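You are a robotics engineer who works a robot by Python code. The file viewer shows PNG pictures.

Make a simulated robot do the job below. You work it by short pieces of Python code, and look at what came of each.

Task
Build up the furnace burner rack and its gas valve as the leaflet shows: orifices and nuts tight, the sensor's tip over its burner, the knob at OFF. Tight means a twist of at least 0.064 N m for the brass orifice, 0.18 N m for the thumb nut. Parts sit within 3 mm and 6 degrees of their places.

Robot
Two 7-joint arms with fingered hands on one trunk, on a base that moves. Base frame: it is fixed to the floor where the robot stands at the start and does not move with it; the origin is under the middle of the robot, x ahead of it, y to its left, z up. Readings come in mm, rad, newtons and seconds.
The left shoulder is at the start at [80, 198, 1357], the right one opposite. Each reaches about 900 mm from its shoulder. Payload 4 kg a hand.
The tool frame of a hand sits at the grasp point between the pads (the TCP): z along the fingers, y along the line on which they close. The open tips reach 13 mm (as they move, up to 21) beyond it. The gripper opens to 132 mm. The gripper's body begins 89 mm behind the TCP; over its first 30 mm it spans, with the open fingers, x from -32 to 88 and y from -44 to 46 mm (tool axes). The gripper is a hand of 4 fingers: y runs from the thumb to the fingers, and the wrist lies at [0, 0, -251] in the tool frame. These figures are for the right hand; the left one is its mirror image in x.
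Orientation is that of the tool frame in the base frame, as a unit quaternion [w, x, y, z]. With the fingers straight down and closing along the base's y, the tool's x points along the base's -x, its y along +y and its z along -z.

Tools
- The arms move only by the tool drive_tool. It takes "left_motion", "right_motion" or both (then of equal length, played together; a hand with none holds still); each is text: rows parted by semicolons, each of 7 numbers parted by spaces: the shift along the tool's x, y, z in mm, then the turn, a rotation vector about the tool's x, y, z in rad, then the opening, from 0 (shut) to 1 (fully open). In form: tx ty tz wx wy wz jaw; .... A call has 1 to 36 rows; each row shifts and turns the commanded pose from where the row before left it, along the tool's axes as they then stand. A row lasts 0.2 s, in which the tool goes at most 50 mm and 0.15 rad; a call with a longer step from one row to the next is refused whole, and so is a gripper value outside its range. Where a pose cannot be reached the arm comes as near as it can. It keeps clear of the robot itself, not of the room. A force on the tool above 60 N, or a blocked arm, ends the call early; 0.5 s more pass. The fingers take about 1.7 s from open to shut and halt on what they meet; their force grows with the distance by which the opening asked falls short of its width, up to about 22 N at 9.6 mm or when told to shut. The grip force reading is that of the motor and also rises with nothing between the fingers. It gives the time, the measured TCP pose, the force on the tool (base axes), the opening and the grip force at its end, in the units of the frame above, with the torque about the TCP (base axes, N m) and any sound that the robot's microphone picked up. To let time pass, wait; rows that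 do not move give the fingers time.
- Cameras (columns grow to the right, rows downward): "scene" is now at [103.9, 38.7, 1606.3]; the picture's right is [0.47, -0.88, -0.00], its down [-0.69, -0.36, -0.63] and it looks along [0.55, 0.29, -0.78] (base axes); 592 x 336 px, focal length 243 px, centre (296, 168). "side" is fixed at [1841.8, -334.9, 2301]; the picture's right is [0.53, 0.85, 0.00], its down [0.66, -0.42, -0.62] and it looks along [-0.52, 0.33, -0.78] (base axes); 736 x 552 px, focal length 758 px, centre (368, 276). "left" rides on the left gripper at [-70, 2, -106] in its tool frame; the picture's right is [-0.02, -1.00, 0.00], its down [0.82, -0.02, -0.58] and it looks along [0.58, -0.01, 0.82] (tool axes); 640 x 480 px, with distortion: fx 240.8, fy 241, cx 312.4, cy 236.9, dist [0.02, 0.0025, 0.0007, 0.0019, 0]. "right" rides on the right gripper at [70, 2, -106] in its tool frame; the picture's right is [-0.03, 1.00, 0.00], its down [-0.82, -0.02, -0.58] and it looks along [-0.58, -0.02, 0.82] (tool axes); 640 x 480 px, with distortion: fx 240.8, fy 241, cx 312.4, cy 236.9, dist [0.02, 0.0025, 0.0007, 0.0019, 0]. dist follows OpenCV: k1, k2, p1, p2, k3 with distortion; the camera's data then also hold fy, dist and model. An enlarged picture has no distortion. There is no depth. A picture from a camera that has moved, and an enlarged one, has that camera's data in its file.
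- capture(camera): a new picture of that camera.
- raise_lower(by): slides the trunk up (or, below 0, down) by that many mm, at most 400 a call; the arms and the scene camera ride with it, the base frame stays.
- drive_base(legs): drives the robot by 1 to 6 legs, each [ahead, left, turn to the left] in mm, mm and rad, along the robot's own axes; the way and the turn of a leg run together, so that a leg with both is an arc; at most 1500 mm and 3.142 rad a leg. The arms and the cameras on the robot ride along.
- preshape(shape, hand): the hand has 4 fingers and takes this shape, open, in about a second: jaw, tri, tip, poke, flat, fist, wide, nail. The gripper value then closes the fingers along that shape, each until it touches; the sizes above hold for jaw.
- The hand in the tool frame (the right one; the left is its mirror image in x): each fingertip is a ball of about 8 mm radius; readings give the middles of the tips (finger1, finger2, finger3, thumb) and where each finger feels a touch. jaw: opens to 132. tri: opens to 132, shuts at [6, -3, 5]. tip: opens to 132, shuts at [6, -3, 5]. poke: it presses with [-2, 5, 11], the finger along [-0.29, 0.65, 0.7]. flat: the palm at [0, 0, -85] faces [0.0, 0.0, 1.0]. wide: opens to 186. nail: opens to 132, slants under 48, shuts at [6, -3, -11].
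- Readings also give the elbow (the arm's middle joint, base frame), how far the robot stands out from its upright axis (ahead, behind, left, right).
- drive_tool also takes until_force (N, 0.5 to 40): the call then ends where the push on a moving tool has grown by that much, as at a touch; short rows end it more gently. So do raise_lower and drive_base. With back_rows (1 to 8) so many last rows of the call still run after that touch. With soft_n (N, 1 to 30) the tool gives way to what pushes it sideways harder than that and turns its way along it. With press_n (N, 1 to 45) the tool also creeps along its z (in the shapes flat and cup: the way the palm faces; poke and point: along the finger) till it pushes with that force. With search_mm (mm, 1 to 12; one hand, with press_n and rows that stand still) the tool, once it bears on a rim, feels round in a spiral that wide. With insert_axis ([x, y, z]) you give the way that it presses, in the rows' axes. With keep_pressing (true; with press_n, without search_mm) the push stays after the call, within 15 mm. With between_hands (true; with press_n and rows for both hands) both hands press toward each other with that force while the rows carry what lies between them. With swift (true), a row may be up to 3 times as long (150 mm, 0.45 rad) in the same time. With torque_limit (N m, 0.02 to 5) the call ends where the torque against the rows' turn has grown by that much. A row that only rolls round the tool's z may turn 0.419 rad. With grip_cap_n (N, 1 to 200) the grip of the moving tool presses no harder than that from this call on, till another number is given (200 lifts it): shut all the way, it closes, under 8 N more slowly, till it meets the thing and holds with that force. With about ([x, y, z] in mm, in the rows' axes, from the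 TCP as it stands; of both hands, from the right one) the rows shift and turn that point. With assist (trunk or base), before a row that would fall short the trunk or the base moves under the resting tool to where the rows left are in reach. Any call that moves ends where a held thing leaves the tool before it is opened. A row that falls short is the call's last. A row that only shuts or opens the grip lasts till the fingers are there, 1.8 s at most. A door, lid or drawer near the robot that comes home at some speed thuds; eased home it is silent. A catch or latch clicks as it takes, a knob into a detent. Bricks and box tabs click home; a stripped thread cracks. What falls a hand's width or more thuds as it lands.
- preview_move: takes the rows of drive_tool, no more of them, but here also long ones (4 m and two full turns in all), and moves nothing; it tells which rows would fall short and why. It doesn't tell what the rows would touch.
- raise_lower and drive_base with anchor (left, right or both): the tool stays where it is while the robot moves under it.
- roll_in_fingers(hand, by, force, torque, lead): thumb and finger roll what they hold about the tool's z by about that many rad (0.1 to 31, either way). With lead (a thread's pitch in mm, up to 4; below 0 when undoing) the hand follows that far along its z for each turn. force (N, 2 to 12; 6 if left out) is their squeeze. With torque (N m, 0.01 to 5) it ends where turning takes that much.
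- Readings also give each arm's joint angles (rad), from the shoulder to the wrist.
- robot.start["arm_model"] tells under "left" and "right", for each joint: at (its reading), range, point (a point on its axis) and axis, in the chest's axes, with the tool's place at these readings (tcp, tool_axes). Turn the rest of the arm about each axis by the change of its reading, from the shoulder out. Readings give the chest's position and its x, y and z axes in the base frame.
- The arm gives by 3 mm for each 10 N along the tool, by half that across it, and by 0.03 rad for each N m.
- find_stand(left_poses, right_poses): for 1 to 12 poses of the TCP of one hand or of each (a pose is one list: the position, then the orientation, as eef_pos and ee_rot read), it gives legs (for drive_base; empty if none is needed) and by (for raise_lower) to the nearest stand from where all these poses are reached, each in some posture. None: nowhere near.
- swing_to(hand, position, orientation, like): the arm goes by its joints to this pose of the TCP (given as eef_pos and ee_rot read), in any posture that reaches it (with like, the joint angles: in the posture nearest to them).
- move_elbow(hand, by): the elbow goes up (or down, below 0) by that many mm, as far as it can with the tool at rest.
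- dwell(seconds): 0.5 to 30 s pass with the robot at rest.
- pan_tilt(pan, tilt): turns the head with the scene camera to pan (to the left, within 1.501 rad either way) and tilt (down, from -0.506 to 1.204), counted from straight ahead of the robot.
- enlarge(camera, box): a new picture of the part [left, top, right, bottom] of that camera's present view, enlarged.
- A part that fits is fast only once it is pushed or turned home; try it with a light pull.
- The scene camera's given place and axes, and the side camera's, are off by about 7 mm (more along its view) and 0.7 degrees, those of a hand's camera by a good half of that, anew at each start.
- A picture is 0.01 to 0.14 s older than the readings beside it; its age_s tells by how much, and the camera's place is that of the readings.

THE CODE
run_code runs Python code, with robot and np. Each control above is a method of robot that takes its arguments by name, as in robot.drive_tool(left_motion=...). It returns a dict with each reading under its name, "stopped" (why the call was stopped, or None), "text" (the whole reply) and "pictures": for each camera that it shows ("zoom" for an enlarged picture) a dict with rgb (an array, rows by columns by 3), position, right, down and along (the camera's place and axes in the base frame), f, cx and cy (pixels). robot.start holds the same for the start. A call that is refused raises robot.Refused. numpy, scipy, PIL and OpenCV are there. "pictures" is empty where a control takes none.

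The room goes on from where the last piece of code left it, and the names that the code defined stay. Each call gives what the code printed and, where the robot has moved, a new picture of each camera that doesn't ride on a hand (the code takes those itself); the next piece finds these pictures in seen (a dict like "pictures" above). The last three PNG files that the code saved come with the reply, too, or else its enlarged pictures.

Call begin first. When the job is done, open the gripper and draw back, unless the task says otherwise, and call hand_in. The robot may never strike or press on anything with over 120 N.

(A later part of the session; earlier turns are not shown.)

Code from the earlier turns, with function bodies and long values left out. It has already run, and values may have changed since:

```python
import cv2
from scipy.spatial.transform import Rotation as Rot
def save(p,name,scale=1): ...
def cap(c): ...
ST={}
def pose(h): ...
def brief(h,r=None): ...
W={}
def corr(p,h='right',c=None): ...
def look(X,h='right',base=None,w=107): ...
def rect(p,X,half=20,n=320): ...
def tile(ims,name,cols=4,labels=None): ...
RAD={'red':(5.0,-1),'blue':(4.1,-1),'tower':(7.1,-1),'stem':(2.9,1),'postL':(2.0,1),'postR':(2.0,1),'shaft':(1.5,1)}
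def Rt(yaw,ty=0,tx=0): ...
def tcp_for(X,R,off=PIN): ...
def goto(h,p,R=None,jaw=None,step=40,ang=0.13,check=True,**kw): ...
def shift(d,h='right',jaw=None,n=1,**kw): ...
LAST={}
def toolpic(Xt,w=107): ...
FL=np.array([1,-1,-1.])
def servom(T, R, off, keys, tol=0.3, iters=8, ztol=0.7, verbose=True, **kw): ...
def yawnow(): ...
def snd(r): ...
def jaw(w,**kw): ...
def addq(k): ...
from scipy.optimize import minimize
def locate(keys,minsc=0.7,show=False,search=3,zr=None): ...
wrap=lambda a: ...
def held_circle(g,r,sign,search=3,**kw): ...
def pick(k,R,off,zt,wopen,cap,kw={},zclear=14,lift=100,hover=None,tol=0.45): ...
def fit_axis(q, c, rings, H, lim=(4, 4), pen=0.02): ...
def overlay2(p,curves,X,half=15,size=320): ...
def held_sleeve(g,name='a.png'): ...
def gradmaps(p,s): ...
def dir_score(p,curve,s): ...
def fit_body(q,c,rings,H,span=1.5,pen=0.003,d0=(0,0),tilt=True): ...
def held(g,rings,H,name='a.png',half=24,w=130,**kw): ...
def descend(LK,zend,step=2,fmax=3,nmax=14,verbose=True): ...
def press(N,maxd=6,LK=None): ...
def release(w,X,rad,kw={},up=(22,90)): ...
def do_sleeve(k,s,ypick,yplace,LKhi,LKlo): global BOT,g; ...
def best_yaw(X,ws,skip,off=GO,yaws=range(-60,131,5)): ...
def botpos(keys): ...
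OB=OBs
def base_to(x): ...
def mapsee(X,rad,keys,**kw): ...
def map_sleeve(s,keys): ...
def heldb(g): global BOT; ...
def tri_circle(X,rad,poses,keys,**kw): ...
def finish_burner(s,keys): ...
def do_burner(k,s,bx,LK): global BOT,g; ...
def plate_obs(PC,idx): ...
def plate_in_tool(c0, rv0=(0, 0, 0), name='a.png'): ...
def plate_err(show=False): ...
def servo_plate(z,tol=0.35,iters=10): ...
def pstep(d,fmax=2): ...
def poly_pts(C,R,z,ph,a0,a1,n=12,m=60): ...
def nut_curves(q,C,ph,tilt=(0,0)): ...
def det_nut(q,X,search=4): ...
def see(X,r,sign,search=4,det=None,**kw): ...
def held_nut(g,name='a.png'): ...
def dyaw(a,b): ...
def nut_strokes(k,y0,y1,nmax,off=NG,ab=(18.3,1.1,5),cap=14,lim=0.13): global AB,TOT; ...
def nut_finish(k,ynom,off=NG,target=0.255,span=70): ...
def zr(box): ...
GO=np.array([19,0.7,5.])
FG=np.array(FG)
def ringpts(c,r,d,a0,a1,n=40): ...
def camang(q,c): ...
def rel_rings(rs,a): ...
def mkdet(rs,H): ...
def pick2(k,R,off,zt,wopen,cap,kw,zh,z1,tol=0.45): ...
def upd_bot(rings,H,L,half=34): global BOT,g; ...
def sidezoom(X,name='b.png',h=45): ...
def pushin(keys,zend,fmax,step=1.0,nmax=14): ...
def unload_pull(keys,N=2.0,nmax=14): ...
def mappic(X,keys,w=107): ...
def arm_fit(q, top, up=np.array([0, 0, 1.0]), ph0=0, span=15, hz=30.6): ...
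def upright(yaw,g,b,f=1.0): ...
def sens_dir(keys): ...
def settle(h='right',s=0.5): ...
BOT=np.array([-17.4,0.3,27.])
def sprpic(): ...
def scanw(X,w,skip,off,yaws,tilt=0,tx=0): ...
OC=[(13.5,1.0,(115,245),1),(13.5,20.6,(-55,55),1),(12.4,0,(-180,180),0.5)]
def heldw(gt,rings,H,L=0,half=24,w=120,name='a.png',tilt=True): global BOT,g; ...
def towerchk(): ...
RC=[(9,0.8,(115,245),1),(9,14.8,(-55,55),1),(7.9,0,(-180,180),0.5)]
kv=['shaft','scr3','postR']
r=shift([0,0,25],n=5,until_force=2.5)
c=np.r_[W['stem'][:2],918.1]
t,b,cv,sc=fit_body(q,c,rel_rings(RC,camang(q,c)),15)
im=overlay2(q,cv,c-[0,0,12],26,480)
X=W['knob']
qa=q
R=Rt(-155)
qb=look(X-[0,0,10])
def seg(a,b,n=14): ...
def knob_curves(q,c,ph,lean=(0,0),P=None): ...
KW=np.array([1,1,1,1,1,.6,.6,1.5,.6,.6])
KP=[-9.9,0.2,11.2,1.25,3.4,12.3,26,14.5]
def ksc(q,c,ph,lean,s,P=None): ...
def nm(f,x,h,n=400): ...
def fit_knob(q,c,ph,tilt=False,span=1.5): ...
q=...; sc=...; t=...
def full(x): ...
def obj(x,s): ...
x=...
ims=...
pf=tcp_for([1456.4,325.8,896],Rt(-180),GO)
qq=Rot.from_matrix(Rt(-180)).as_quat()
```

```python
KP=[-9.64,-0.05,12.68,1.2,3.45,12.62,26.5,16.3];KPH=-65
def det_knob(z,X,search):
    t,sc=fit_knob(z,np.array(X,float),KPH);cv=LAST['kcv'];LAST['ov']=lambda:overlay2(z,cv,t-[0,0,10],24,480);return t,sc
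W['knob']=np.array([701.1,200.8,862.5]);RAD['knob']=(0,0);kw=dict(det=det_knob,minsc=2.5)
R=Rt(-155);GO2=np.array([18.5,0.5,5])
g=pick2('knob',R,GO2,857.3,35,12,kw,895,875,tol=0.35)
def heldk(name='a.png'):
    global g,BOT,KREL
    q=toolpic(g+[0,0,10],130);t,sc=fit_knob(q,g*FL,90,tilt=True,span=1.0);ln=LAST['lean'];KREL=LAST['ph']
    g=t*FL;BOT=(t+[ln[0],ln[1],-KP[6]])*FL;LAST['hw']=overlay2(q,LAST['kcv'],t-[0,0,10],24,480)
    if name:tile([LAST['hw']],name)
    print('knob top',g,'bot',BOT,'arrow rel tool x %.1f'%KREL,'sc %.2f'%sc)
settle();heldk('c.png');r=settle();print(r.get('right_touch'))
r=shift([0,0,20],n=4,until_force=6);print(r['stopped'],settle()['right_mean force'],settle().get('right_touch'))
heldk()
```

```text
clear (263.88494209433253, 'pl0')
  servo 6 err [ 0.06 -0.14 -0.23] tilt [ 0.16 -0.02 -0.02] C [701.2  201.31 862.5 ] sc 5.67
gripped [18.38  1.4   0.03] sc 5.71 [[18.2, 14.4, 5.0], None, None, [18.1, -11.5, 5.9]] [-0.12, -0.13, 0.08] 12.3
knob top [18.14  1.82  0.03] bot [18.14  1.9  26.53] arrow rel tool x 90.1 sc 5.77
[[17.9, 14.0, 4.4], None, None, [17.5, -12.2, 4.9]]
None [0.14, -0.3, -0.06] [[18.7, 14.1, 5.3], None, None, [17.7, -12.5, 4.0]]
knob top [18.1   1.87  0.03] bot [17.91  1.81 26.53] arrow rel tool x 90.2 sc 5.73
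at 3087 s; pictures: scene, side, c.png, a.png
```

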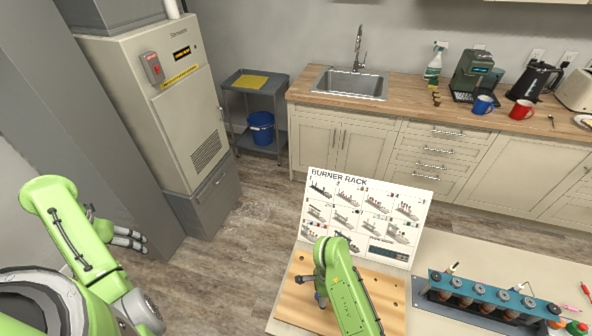

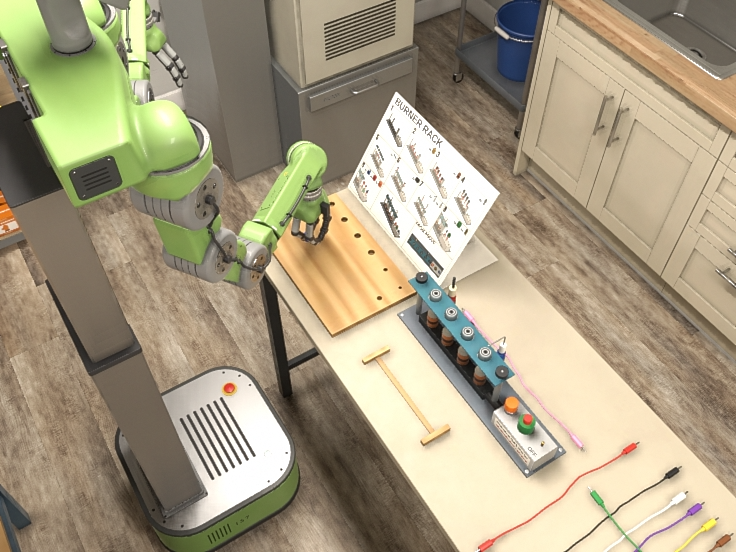

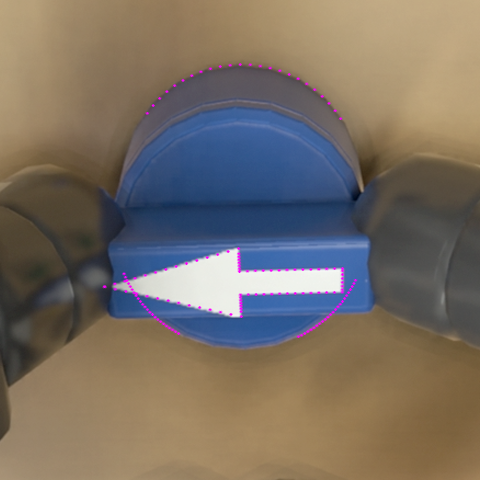

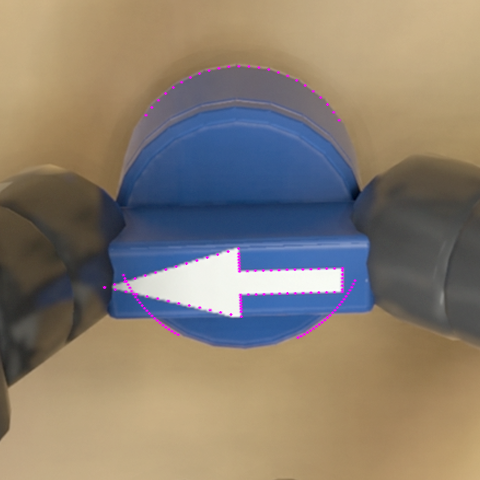

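```python
OB.pop('knob',None)
shift([0,0,80],n=3)
p,R0=pose('right');goto('right',[p[0]+40,220,1060],R0,step=30)
goto('right',[980,220,1075],Rt(-155))
base_to(1220)
R=Rt(-180.2);T=W['shaft'][:2]
goto('right',tcp_for([1456,260,1045],R,BOT),R)
goto('right',tcp_for([*T,1020],R,BOT),R)
goto('right',tcp_for([*T,950],R,BOT),R,step=20,until_force=3);settle()
W['rct']=np.r_[W['stem'][:2],918.1];RAD['rct']=(7.9,0)
kv=['shaft','scr3','scr4','postR','rct']
print(locate(kv,show=True),LAST['loc']);heldk();save(cap('right'),'b.png');print(ST['right_joint angles'])
```

```text
base [1214.6, -228.5, 1.573] None
(array([1476.62,  321.3 ,  977.58]), array([[-1.  , -0.  ,  0.01],
       [-0.  ,  1.  , -0.  ],
       [-0.01, -0.  , -1.  ]])) (['shaft', 'scr4', 'rct'], 0.015, array([-0.16, -0.16, -0.59, -0.73, -0.16, -0.44]))
knob top [18.03  1.56  0.03] bot [18.07  1.82 26.53] arrow rel tool x 90.3 sc 5.71
[0.129, 0.093, 0.778, 0.96, 2.286, 2.314, 2.155]
at 3103 s; pictures: scene, side, loc.png, a.png, b.png
```

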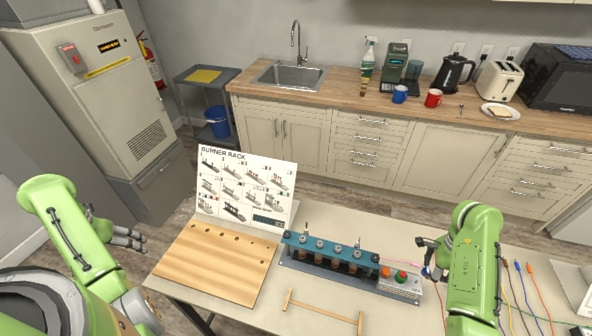

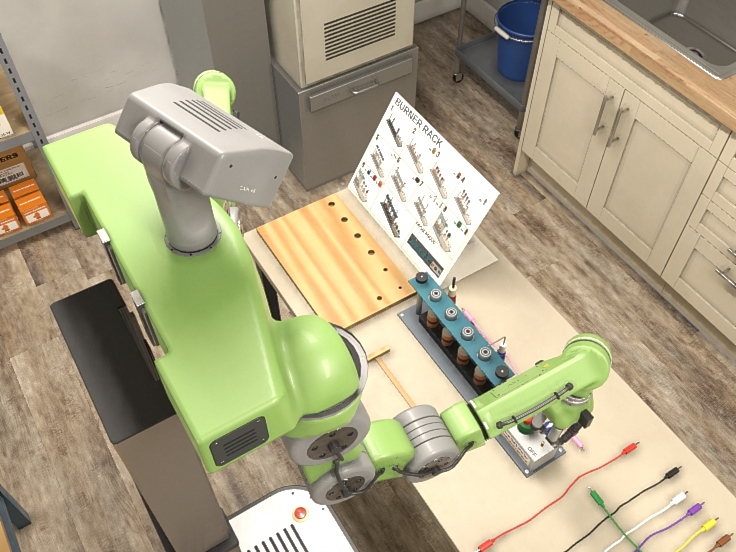

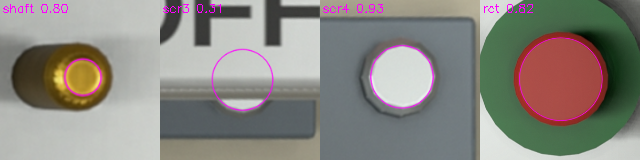

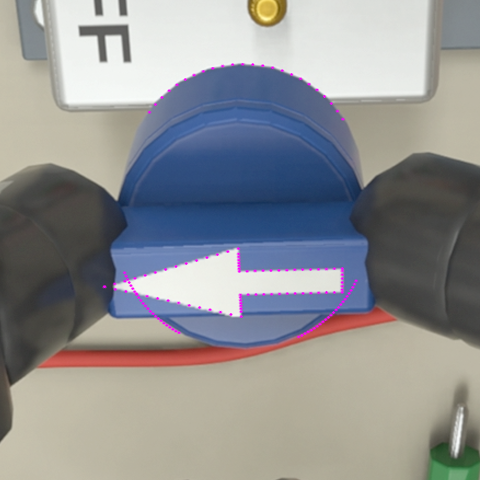

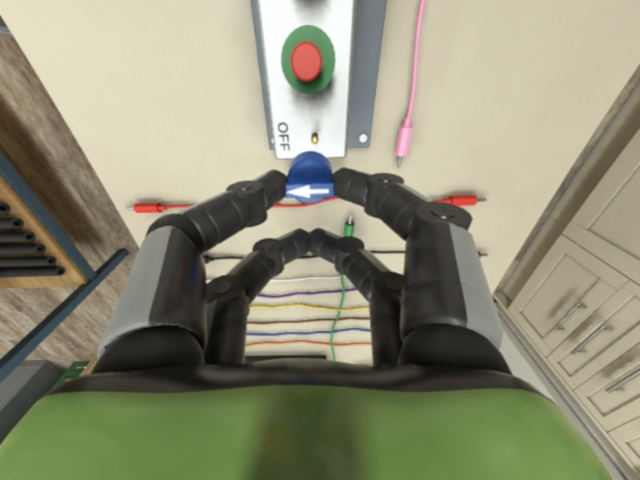

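```python
servom([*T,935],R,BOT,kv,tol=0.4,ztol=1.5)
C,rr,sc=mapsee(W['rct'],RAD['rct'],['shaft','scr4'],rtol=0.03);print(C-W['rct'],rr,sc,LAST['loc']);
if sc>0.8 and np.linalg.norm(C-W['rct'])<1:W['rct']=C
r=shift([0,0,-38],n=7,until_force=2.5);assert not r['stopped']
heldk()
servom([*T,891.5],R,BOT,kv,tol=0.25,show=True,iters=10)
z,F=descend(kv,873,step=1.5,fmax=2.5)
heldk();print(botpos(kv)-np.r_[T,875],settle().get('right_touch'),yawnow());sidezoom([1440,321,895],'c.png',61);
```

```text
servom 2 err [-0.09  0.39 -1.08] tilt [-0.01 -0.38  0.43] (['shaft', 'scr4', 'rct'], 0.264, array([ 2.26,  0.47,  1.27, -3.63,  0.27,  0.4 ]))
[ 0.83 -0.24  0.  ] 7.888402328176561 0.8028875 (['shaft', 'scr4'], 0.138, array([ 3.17,  0.35,  0.03, -1.37,  3.26,  3.45]))
knob top [18.03  1.56  0.03] bot [18.07  1.79 26.53] arrow rel tool x 90.3 sc 5.48
  servom 7 err [ 0.01 -0.14  0.11] tilt [0.33 0.05 0.54] (['scr4', 'rct'], 0.048, array([ 2.48,  0.71,  0.37, -0.2 ,  1.88,  3.03]))
890.6 [0.3, -0.2, -0.2] | 889.0 [-0.1, -0.1, -0.0] | 887.2 [0.0, 0.4, -0.2] | 886.6 [0.4, 0.0, 0.2] | 886.2 [-0.3, -0.2, -0.4] | 882.5 [-0.2, -0.1, 0.3] | 880.3 [-0.2, 0.2, -0.2] | 880.4 [0.1, 0.3, 0.0] | 877.1 [0.3, -0.3, -0.3] | 877.8 [0.0, 0.1, 0.3] | 877.7 [1.3, -0.5, 0.4] STOP | ['heard: snap']
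knob top [17.73  1.49  0.03] bot [17.73  1.41 26.53] arrow rel tool x 90.3 sc 5.37
[-0.24  0.05  2.53] [[17.5, 13.2, 5.8], None, None, [17.5, -11.4, 5.0]] -179.77127554827484
at 3124 s; pictures: scene, side, loc.png, a.png, c.png
```

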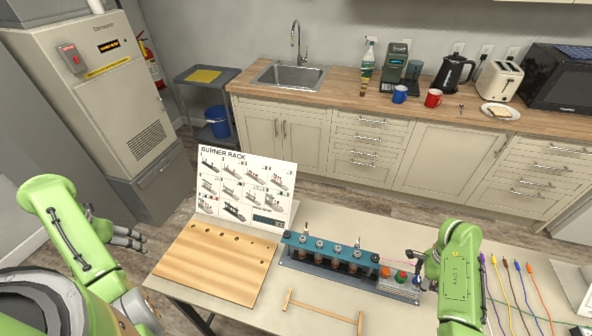

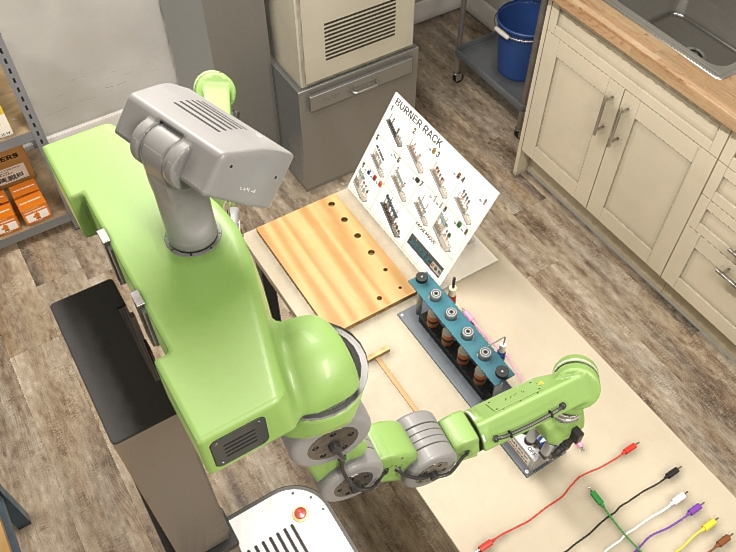

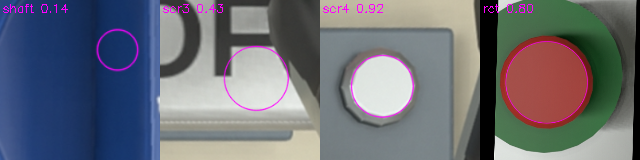

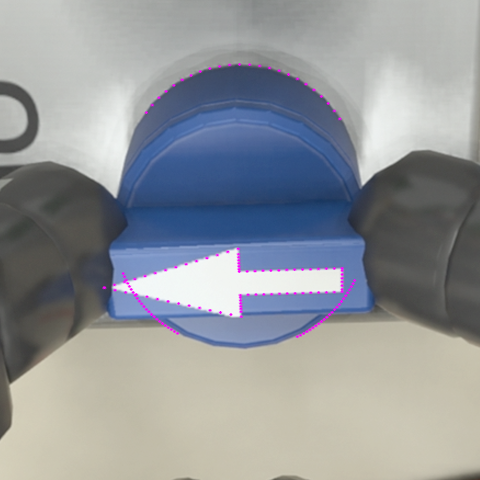

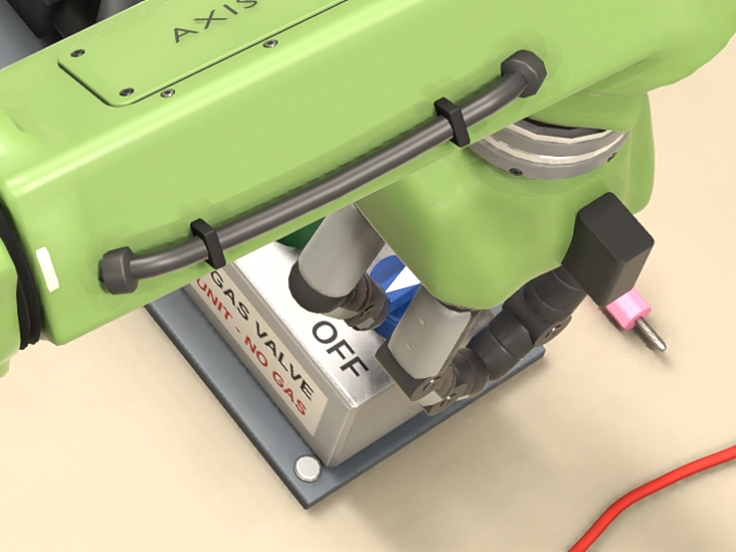

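```python
kv=['scr4','rct']
b,F=pushin(kv,872,5,step=0.8,nmax=7)
heldk(None)
b,F=unload_pull(kv,1.5,8)
heldk();print(yawnow())
```

```text
877.6 [1.7, 0.0, -0.6]  | 877.5 [1.3, 0.9, 0.3]  | 876.8 [0.5, -0.1, 3.5]  | 876.7 [1.4, 1.4, 3.4]  | 876.3 [0.5, -0.4, 5.1]  | 
knob top [17.36  1.41  0.03] bot [17.47  1.29 26.53] arrow rel tool x 90.4 sc 5.32
876.5 [1.4, 1.0, 4.2]  | 876.8 [-0.4, 1.9, 2.3]  | 877.1 [-1.0, 0.9, -0.0]  | 877.8 [-1.0, -0.6, -2.7]  | 
knob top [18.38  1.38  0.03] bot [18.4   1.27 26.53] arrow rel tool x 90.3 sc 5.42
-179.7715035861865
at 3132 s; pictures: scene, side, a.png
```

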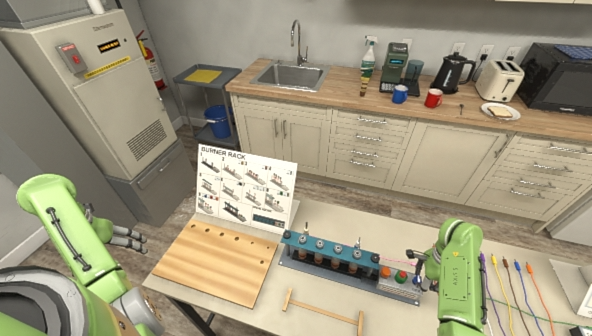

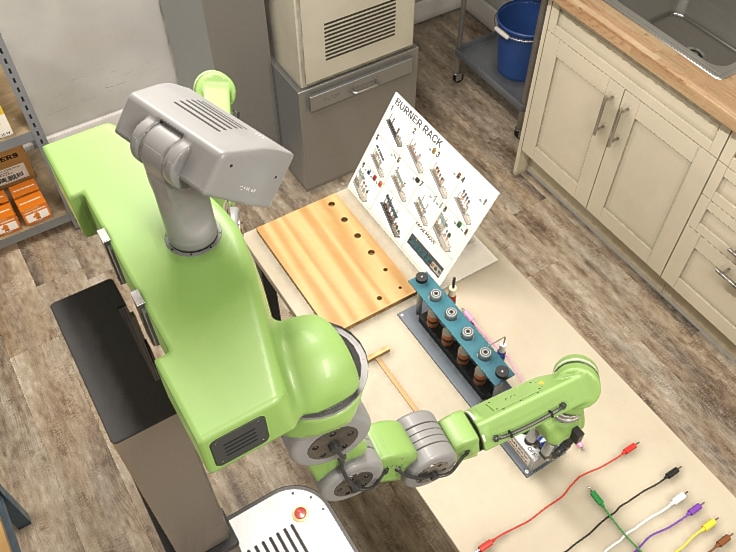

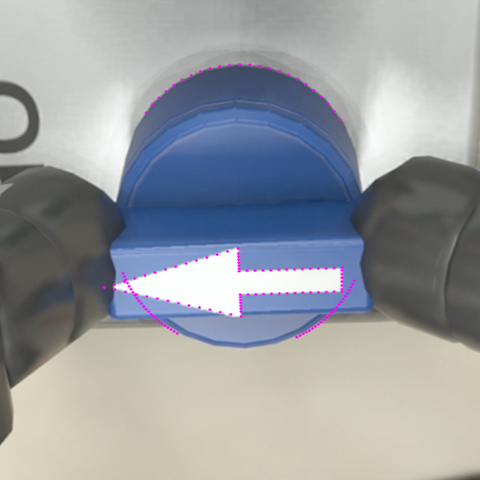

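```python
shift([0,0,-1.2]);print(settle()['right_mean force'])
jaw(35);r=settle();print(r.get('right_touch'),r['right_mean force'])
r=shift([0,0,25],n=5,until_force=2.5);print(r['stopped']);assert not r['stopped']
shift([0,0,70],n=4)
OB['knob']=(*W['shaft'][:2],13.2,904)
goto('right',[1440,300,1060],Rt(-135),jaw=0.8)
goto('right',[1415,335,1010],Rt(-90),jaw=0.8,step=20);settle()
kv=['scr3','scr4','postR','B4','B3']
print(locate(kv,show=True),LAST['loc'])
def valve_check(kv):
    ims=[]
    c=np.r_[W['shaft'][:2],903.];q=mappic(c-[0,0,10],kv);t,sc=fit_knob(q,c,-90,tilt=True);print('knob',t-c,'arrow %.1f'%LAST['ph'],LAST['lean'],'sc %.1f'%sc);ims.append(overlay2(q,LAST['kcv'],t-[0,0,10],24,400))
    for k,c,rs,H in[('rcap',np.r_[W['stem'][:2],918.1],RC,15),('ocap',np.r_[W['tower'][:2],905.9],OC,21)]:
        q=mappic(c-[0,0,10],kv);t,b,cv,sc=fit_body(q,c,rel_rings(rs,camang(q,c)),H);print(k,t-c,b-c,'sc %.1f'%sc,'cam',q['position']-c);ims.append(overlay2(q,cv,t-[0,0,10],24,400))
    return ims
tile(valve_check(kv),'a.png',3);save(cap('right'),'b.png')
```

```text
[0.23, -0.54, -0.06]
None [-0.01, 0.0, 0.24]
None
(array([1416.5 ,  335.94, 1009.4 ]), array([[-0.01, -1.  ,  0.  ],
       [-1.  ,  0.01, -0.  ],
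       [ 0.  , -0.  , -1.  ]])) (['scr3', 'scr4', 'postR', 'B4'], 0.02, array([-0.59,  0.89, -0.86, -0.35, -0.31, -0.79]))
knob [-0.34  0.21  0.  ] arrow -89.6 [ 0.1  -0.17] sc 5.6
rcap [-0.03  0.01  0.  ] [  0.03   0.01 -15.  ] sc 4.3 cam [  4.85 -55.42 203.93]
ocap [-1.    0.41  0.  ] [ -0.57   0.18 -21.  ] sc 4.9 cam [ 53.44 -55.32 216.13]
at 3143 s; pictures: scene, side, loc.png, a.png, b.png
```

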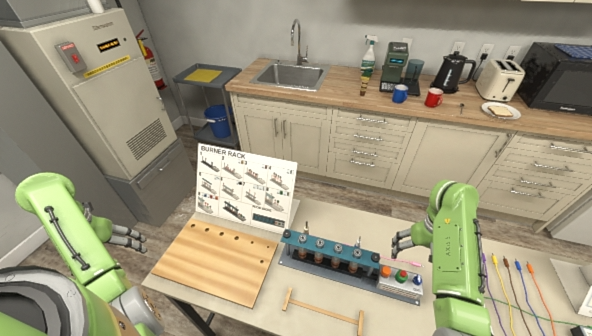

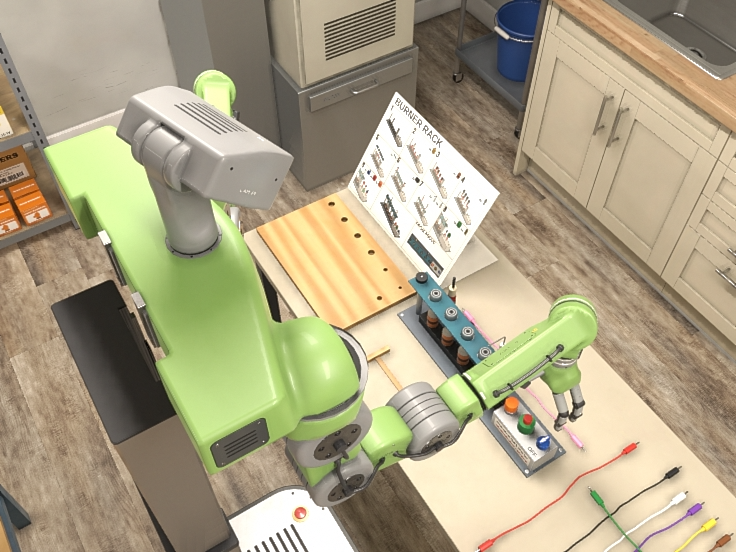

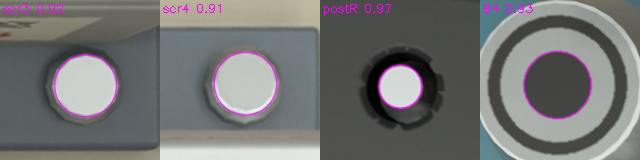

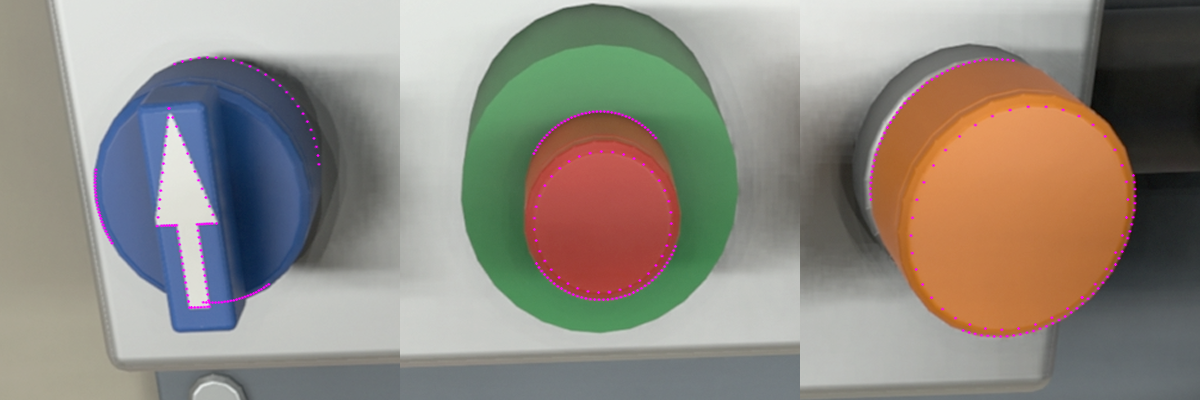

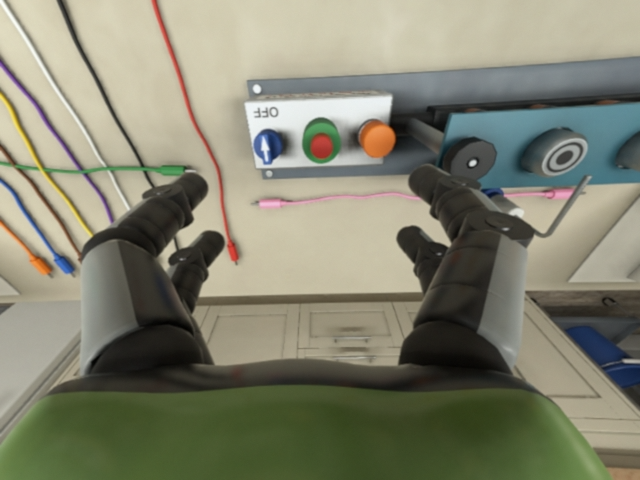

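```python
goto('right',[1410,240,1040],Rt(-90,-25),jaw=0.9)
goto('right',[1410,235,990],Rt(-90,-50),step=25)
goto('right',[1410,240,935],Rt(-90,-50),step=15,until_force=4);settle();brief('right')
b=corr(cap('right'));save(b,'b.png')
ims=[]
for c in([1357.7,321.7,890],[1406.3,321.8,897],[1456.4,325.8,888]):
    z=look(np.array(c),base=b);ims.append(np.ascontiguousarray(overlay2(z,[],np.array(c),26,480)[::-1,::-1]))
tile(ims,'a.png',3)
```

```text
right pos [1409.9  242.7  934.6] yaw -90.6 z [0.006, 0.766, -0.643] F [-0.5, 0.1, -0.2] T [-0.01, -0.01, 0.0] w 119.5 gf 0.0 stop None
at 3150 s; pictures: scene, side, b.png, a.png
```

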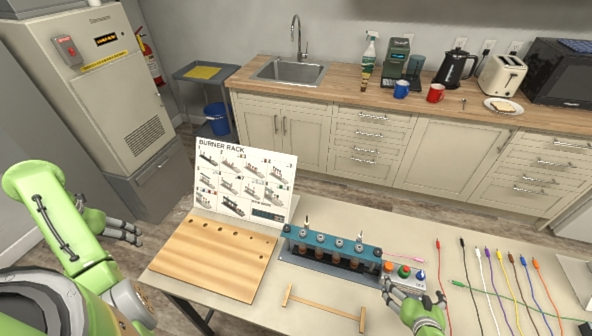

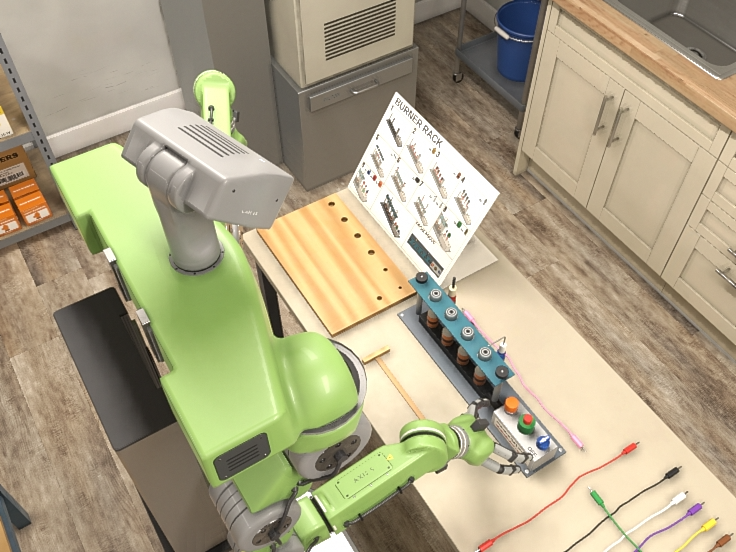

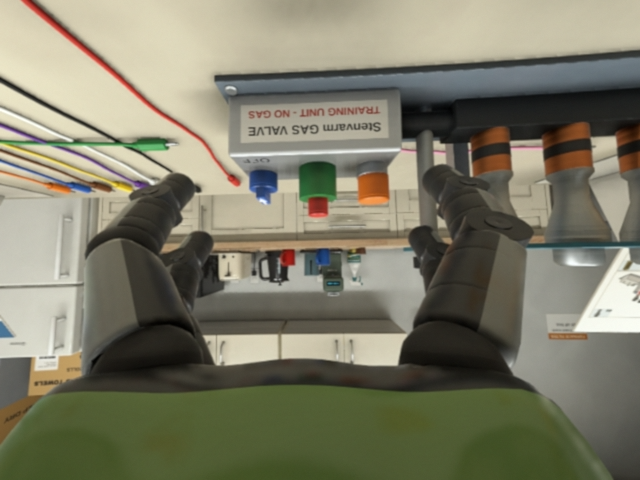

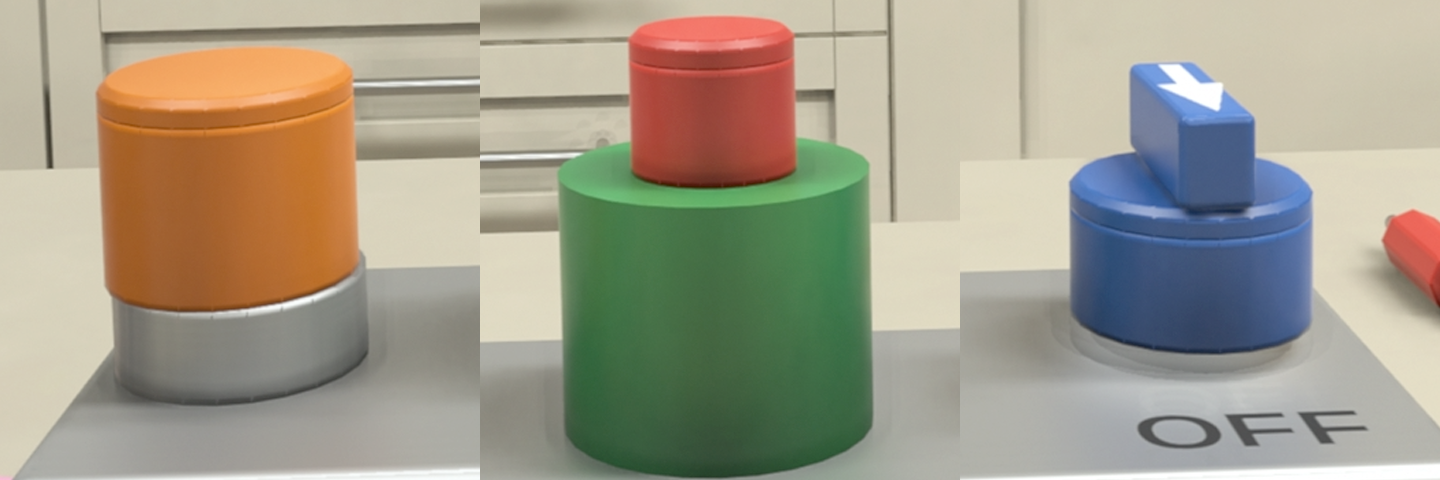

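```python
goto('right',[1410,225,1000],Rt(-90,-50),step=20)
goto('right',[1410,240,1050],Rt(-90,-10),jaw=0.3)
jaw(0,grip_cap_n=22);r=settle();print(r['right_grip_width'],{k:v for k,v in r.items() if 'tip' in k and 'right' in k})
for tl in(10,15,20,25):scanw(np.array([1357.7,321.7,913]),(0,),('tower','towerb','spring','ocap'),FG,range(-10,11,5),tl)
scanw(np.array([1406.3,321.8,925]),(0,),('stem','rcap'),np.array([18.4,8,5]),range(-150,-59,15))
```

```text
0.0 {'right_fingertips': [[17.6, 5.2, 6.1], [-17.6, 5.1, 5.4], [-17.9, -5.4, 5.5], [18.6, -5.6, 4.7]]}
t10 x-17 -10:-5rcap -5:-3rcap 0:-2rcap 5:-4rcap 10:-4rcap
t15 x-17 -10:-2rcap -5:-1rcap 0:-0rcap 5:-2rcap 10:-2rcap
t20 x-17 -10:1rcap -5:1rcap 0:2rcap 5:1rcap 10:1rcap
t25 x-17 -10:2pl64 -5:4rcap 0:5rcap 5:4rcap 10:2pl65
t0 x18 -150:13knob -135:13knob -120:14coil -105:14coil -90:14coil -75:14coil -60:14coil
at 3156 s; pictures: scene, side
```

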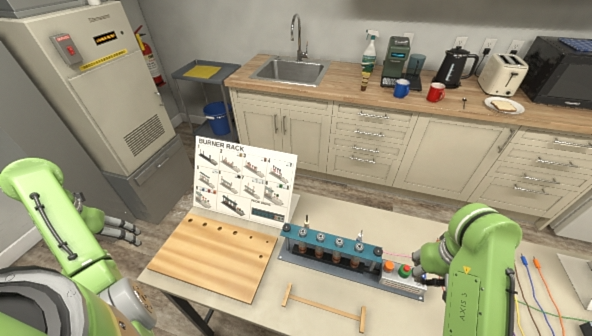

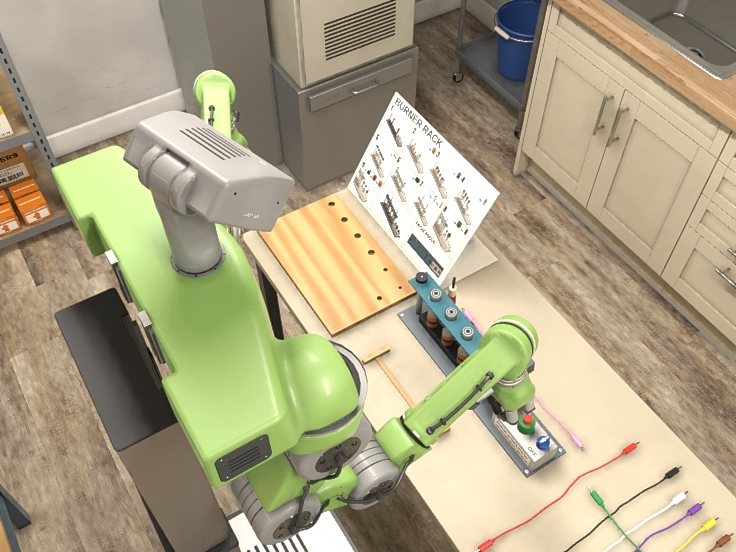

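```python
PN=np.array([18.2,0,5.]);R=Rt(-100);BOT=PN.copy();T=W['stem'][:2]
kv=['scr3','scr4','postR']
goto('right',tcp_for([*T,1030],R,PN),R)
goto('right',tcp_for([*T,950],R,PN),R,step=20,until_force=3);settle()
servom([*T,934],R,PN,kv,tol=0.5,ztol=1)
z,F=descend(kv,924,step=1.5,fmax=2.5,nmax=8)
b,F=pushin(kv,920,11.5,step=1.0,nmax=10)
print(settle().get('right_touch'));sidezoom([1400,321,915],'c.png',61)
r=shift([0,0,12],n=4);print(snd(r));shift([0,0,100],n=4);
```

```text
servom 2 err [-0.15 -0.35 -0.13] tilt [ 0.16 -0.15  0.03] (['scr3', 'postR'], 0.005, array([-0.3 , -0.55,  1.06, -0.88, -1.02,  0.05]))
931.8 [0.1, -0.2, 0.0] | 931.6 [0.4, -0.2, 0.0] | 929.3 [0.3, 0.3, 0.4] | 929.7 [-0.2, 0.0, 1.5] STOP
929.0 [0.1, 0.8, 1.7]  | 928.9 [-0.3, -1.0, 3.6]  | 928.8 [-1.0, 0.6, 5.7]  | 928.7 [-0.6, -1.8, 7.7]  | 928.7 [0.0, -3.0, 10.2]  | 928.7 [-0.2, -3.3, 11.7]  | 
None
[]
at 3176 s; pictures: scene, side, c.png
```

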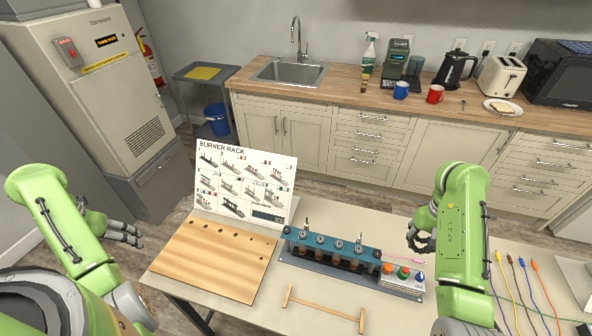

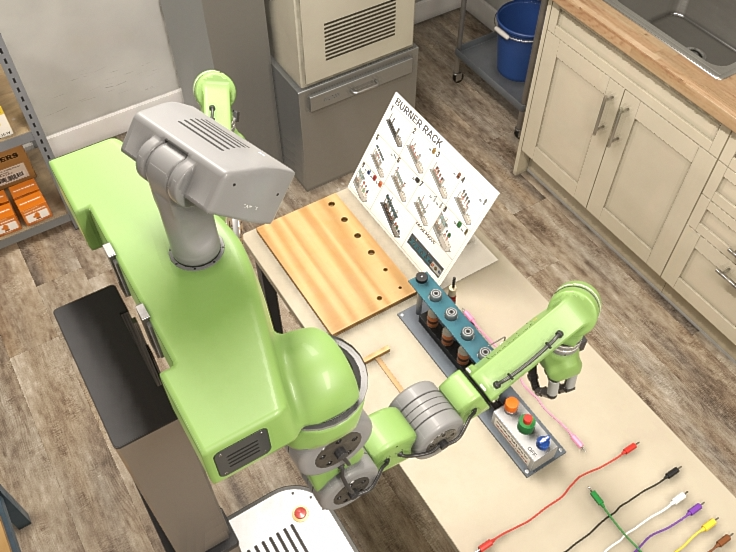

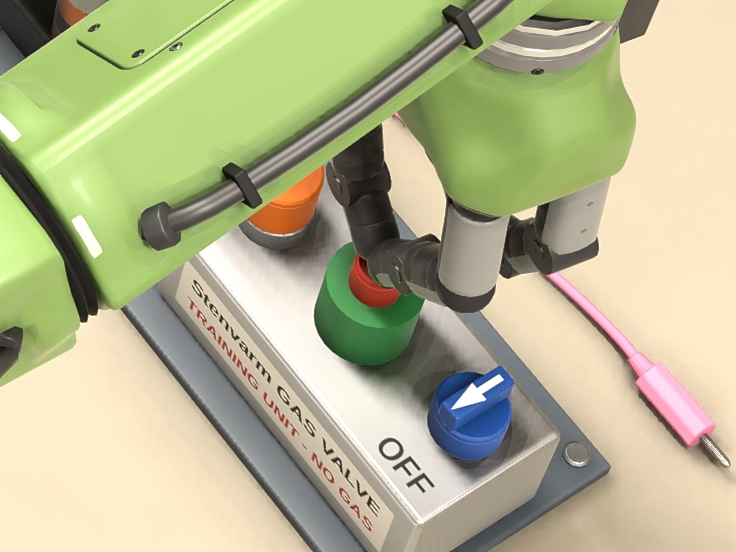

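```python
PF=np.array([-19,0,16.]);BOT=PF.copy();T=W['tower'][:2]+[-0.7,0]
for tl in(18,20,22,25):scanw(np.array([*T,905]),(0,),('tower','towerb','spring','ocap'),PF,range(-5,6,5),tl)
goto('right',[1400,250,1070],Rt(-50))
base_to(1140)
R=Rt(0,21)
goto('right',tcp_for([1365,260,1060],R,PF),R)
goto('right',tcp_for([1359,321.7,1040],R,PF),R)
goto('right',tcp_for([1359,321.7,990],R,PF),R,step=15,until_force=3);settle()
kv=['scr3','scr4','postR','rct'];W['rct']=np.r_[W['stem'][:2],918.1]
servom([*T,985],R,PF,kv,tol=0.7,ztol=2)
r=shift([0,0,-40],n=8,until_force=2.5);assert not r['stopped']
servom([*T,945],R,PF,kv,tol=0.7,ztol=2)
r=shift([0,0,-30],n=7,until_force=2.5);assert not r['stopped']
servom([*T,912],R,PF,kv,tol=0.6,ztol=1,show=True);save(cap('right'),'b.png');sidezoom([1350,321,935],'c.png',61);
```

```text
t18 x-19 -5:4rcap 0:5rcap 5:4rcap
t20 x-19 -5:5rcap 0:6rcap 5:5rcap
t22 x-19 -5:6pl64 0:7pl65 5:4pl65
t25 x-19 -5:4pl64 0:5pl65 5:2pl65
base [1144.3, -214.4, 1.568] None
  servom 2 err [-0.46  0.16 -0.95] tilt [-0.1   0.06 -0.24] (['scr4', 'postR', 'rct'], 0.022, array([-0.92,  1.06, -0.13,  0.5 ,  0.14, -1.76]))
  servom 1 err [ 0.43  0.14 -0.47] tilt [-0.06  0.06 -0.15] (['scr4', 'postR', 'rct'], 0.014, array([-0.16,  0.61, -0.59, -0.99,  0.54, -1.45]))
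  servom 2 err [ 0.02 -0.38 -0.75] tilt [-0.07  0.09 -0.22] (['scr4', 'rct'], 0.024, array([ 0.62, -0.45, -0.2 , -1.14, -1.74, -0.56]))
at 3194 s; pictures: scene, side, loc.png, b.png, c.png
```

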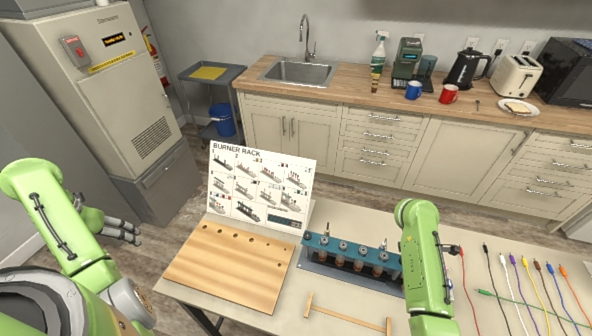

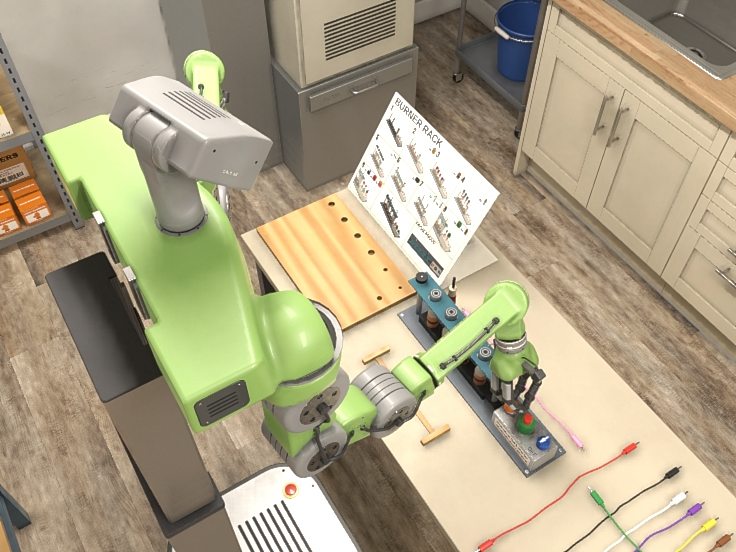

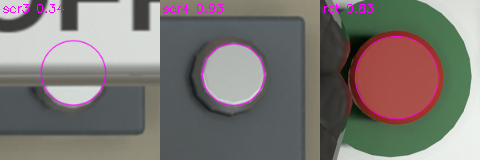

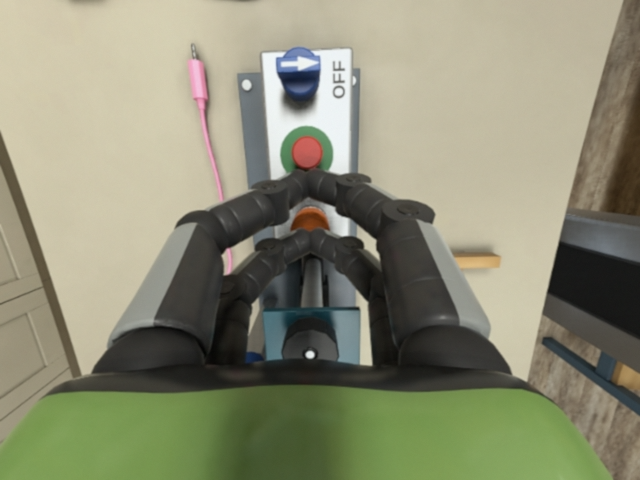

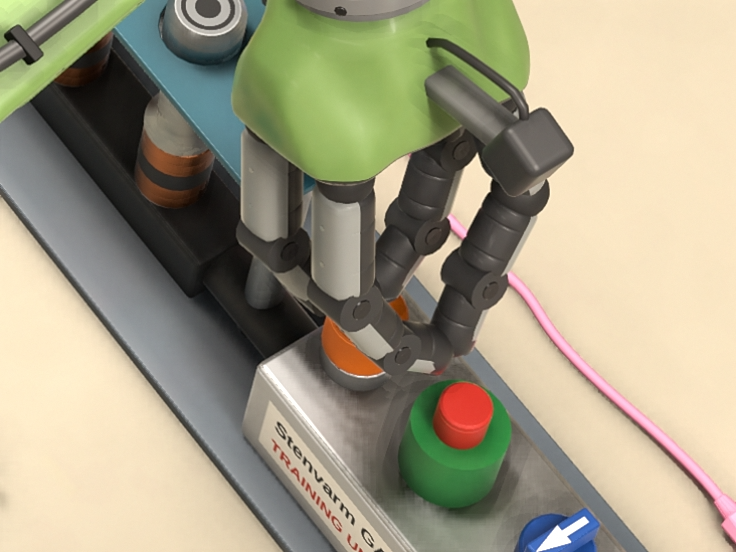

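```python
kv=['scr4','rct']
z,F=descend(kv,902,step=1.2,fmax=2.0,nmax=9)
shift([0.7,0,0]);print(settle()['right_mean force'])
for i in range(10):
    r=shift([0.2 if F[0]>-0.5 else -0.1,0,-1.0]);s=settle();F=s['right_mean force'];print('%.1f'%botpos(kv)[2],np.round(F,1).tolist(),s['right_ft_torque'],snd(r) or '',end=' | ')
    if F[2]>11.5 or r['stopped']:break
print();sidezoom([1350,321,935],'c.png',61)
r=shift([0,0,14],n=5);print(snd(r))
r=shift([5,0,30],n=5,until_force=2.5);assert not r['stopped']
r=shift([15,0,60],n=6,until_force=2.5);assert not r['stopped']
shift([20,0,50],n=3);
```

```text
912.2 [0.1, 0.2, 0.1] | 910.5 [0.2, 0.4, -0.2] | 910.1 [-0.1, -0.2, -0.2] | 908.9 [0.2, 0.2, 0.2] | 907.7 [-0.2, -0.2, 1.4] | 907.7 [0.7, -0.1, 1.5] STOP
[0.57, -0.55, 2.26]
907.4 [0.2, -0.6, 2.6] [0.0, 0.06, 0.05]  | 907.2 [-0.8, -0.9, 3.3] [0.03, 0.06, 0.0]  | 907.2 [0.1, -1.8, 5.9] [-0.06, 0.11, 0.06]  | 907.1 [0.9, -2.4, 8.3] [-0.09, 0.11, 0.04]  | 907.0 [0.8, -3.2, 10.2] [-0.06, 0.14, 0.03]  | 906.7 [1.7, -3.9, 12.2] [-0.1, 0.19, 0.08]  | 
[]
at 3214 s; pictures: scene, side, c.png
```

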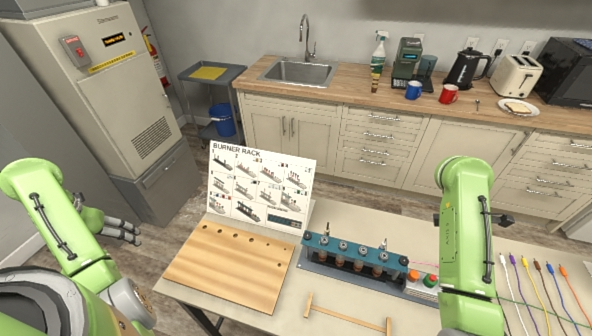

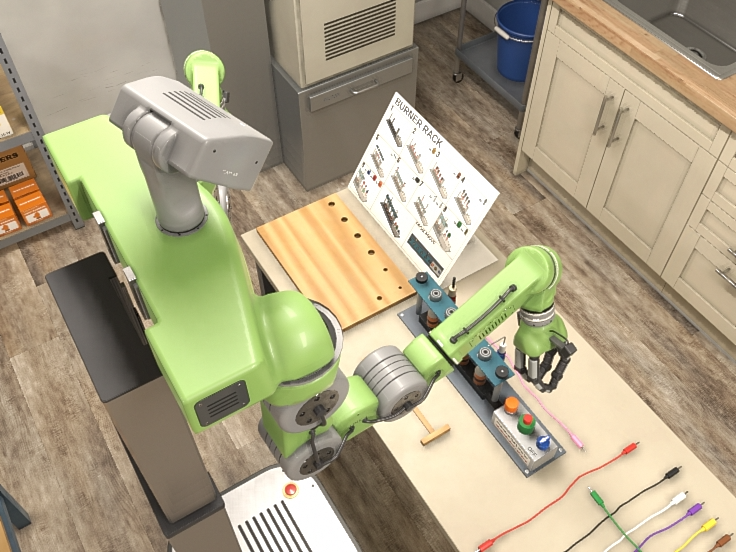

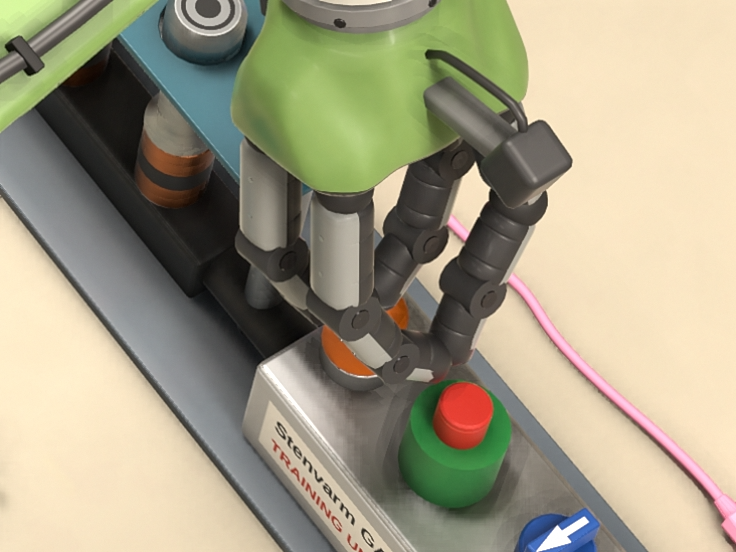

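```python
goto('right',[1410,290,1070],Rt(-45),jaw=0.9)
goto('right',[1415,335,1040],Rt(-90),jaw=0.9,step=20);settle()
kv=['scr3','scr4','postR','B4','B3']
ims=valve_check(kv)
goto('right',[1415,335,1080],Rt(-90))
goto('right',[1255,385,1080],Rt(-90));settle()
kv=['B2','B3','postR','scr4','scr3','rct']
c=W['blue']+[0,0,30];q=mappic(c+[0,-26,25],kv,140);print('sensor arm',arm_fit(q,c,ph0=-90),LAST['loc'])
ims.append(cv2.resize(rect(q,np.array([1255.5,345,983.7]),42,480),(400,400)))
qs1=mappic(np.array([1255.5,325,983.7]),kv,107)
for k in['B1','B2','B3','B4']:
    C,rr,sc=mapsee(W[k],RAD[k],['postR','scr4','scr2','postL','rct','scr3']);print(k,C[:2]-W['s'+k[1]][:2],'sc %.2f'%sc)
tile(ims,'a.png',4);save(cap('right'),'b.png')
im=rect(qs1,np.array([1255.5,321.7,983.7]),16,480);cv2.circle(im,(240,240),45,(255,0,255),1);tile([im],'c.png');print(qs1['position'])
```

```text
knob [-0.33  0.21  0.  ] arrow -89.5 [ 0.11 -0.22] sc 5.7
rcap [0.03 0.02 0.  ] [  0.04  -0.   -15.  ] sc 4.3 cam [  4.02 -55.73 234.66]
ocap [-0.94  0.35  0.  ] [ -0.59   0.24 -21.  ] sc 5.0 cam [ 52.61 -55.62 246.86]
sensor arm (np.float64(-90.65682098510582), np.float64(-0.43568701545723054), np.float64(3.9663557877199214)) (['B2', 'B3', 'postR', 'scr4', 'rct'], 0.076, array([ 0.49,  0.68,  0.22,  0.14, -1.2 , -0.2 ]))
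B1 [0.97 0.5 ] sc 0.93
B2 [-0.4  -0.33] sc 0.94
B3 [-1.09 -0.27] sc 0.94
B4 [-0.37 -0.39] sc 0.94
[1253.98  316.34 1192.9 ]
at 3222 s; pictures: scene, side, a.png, b.png, c.png
```

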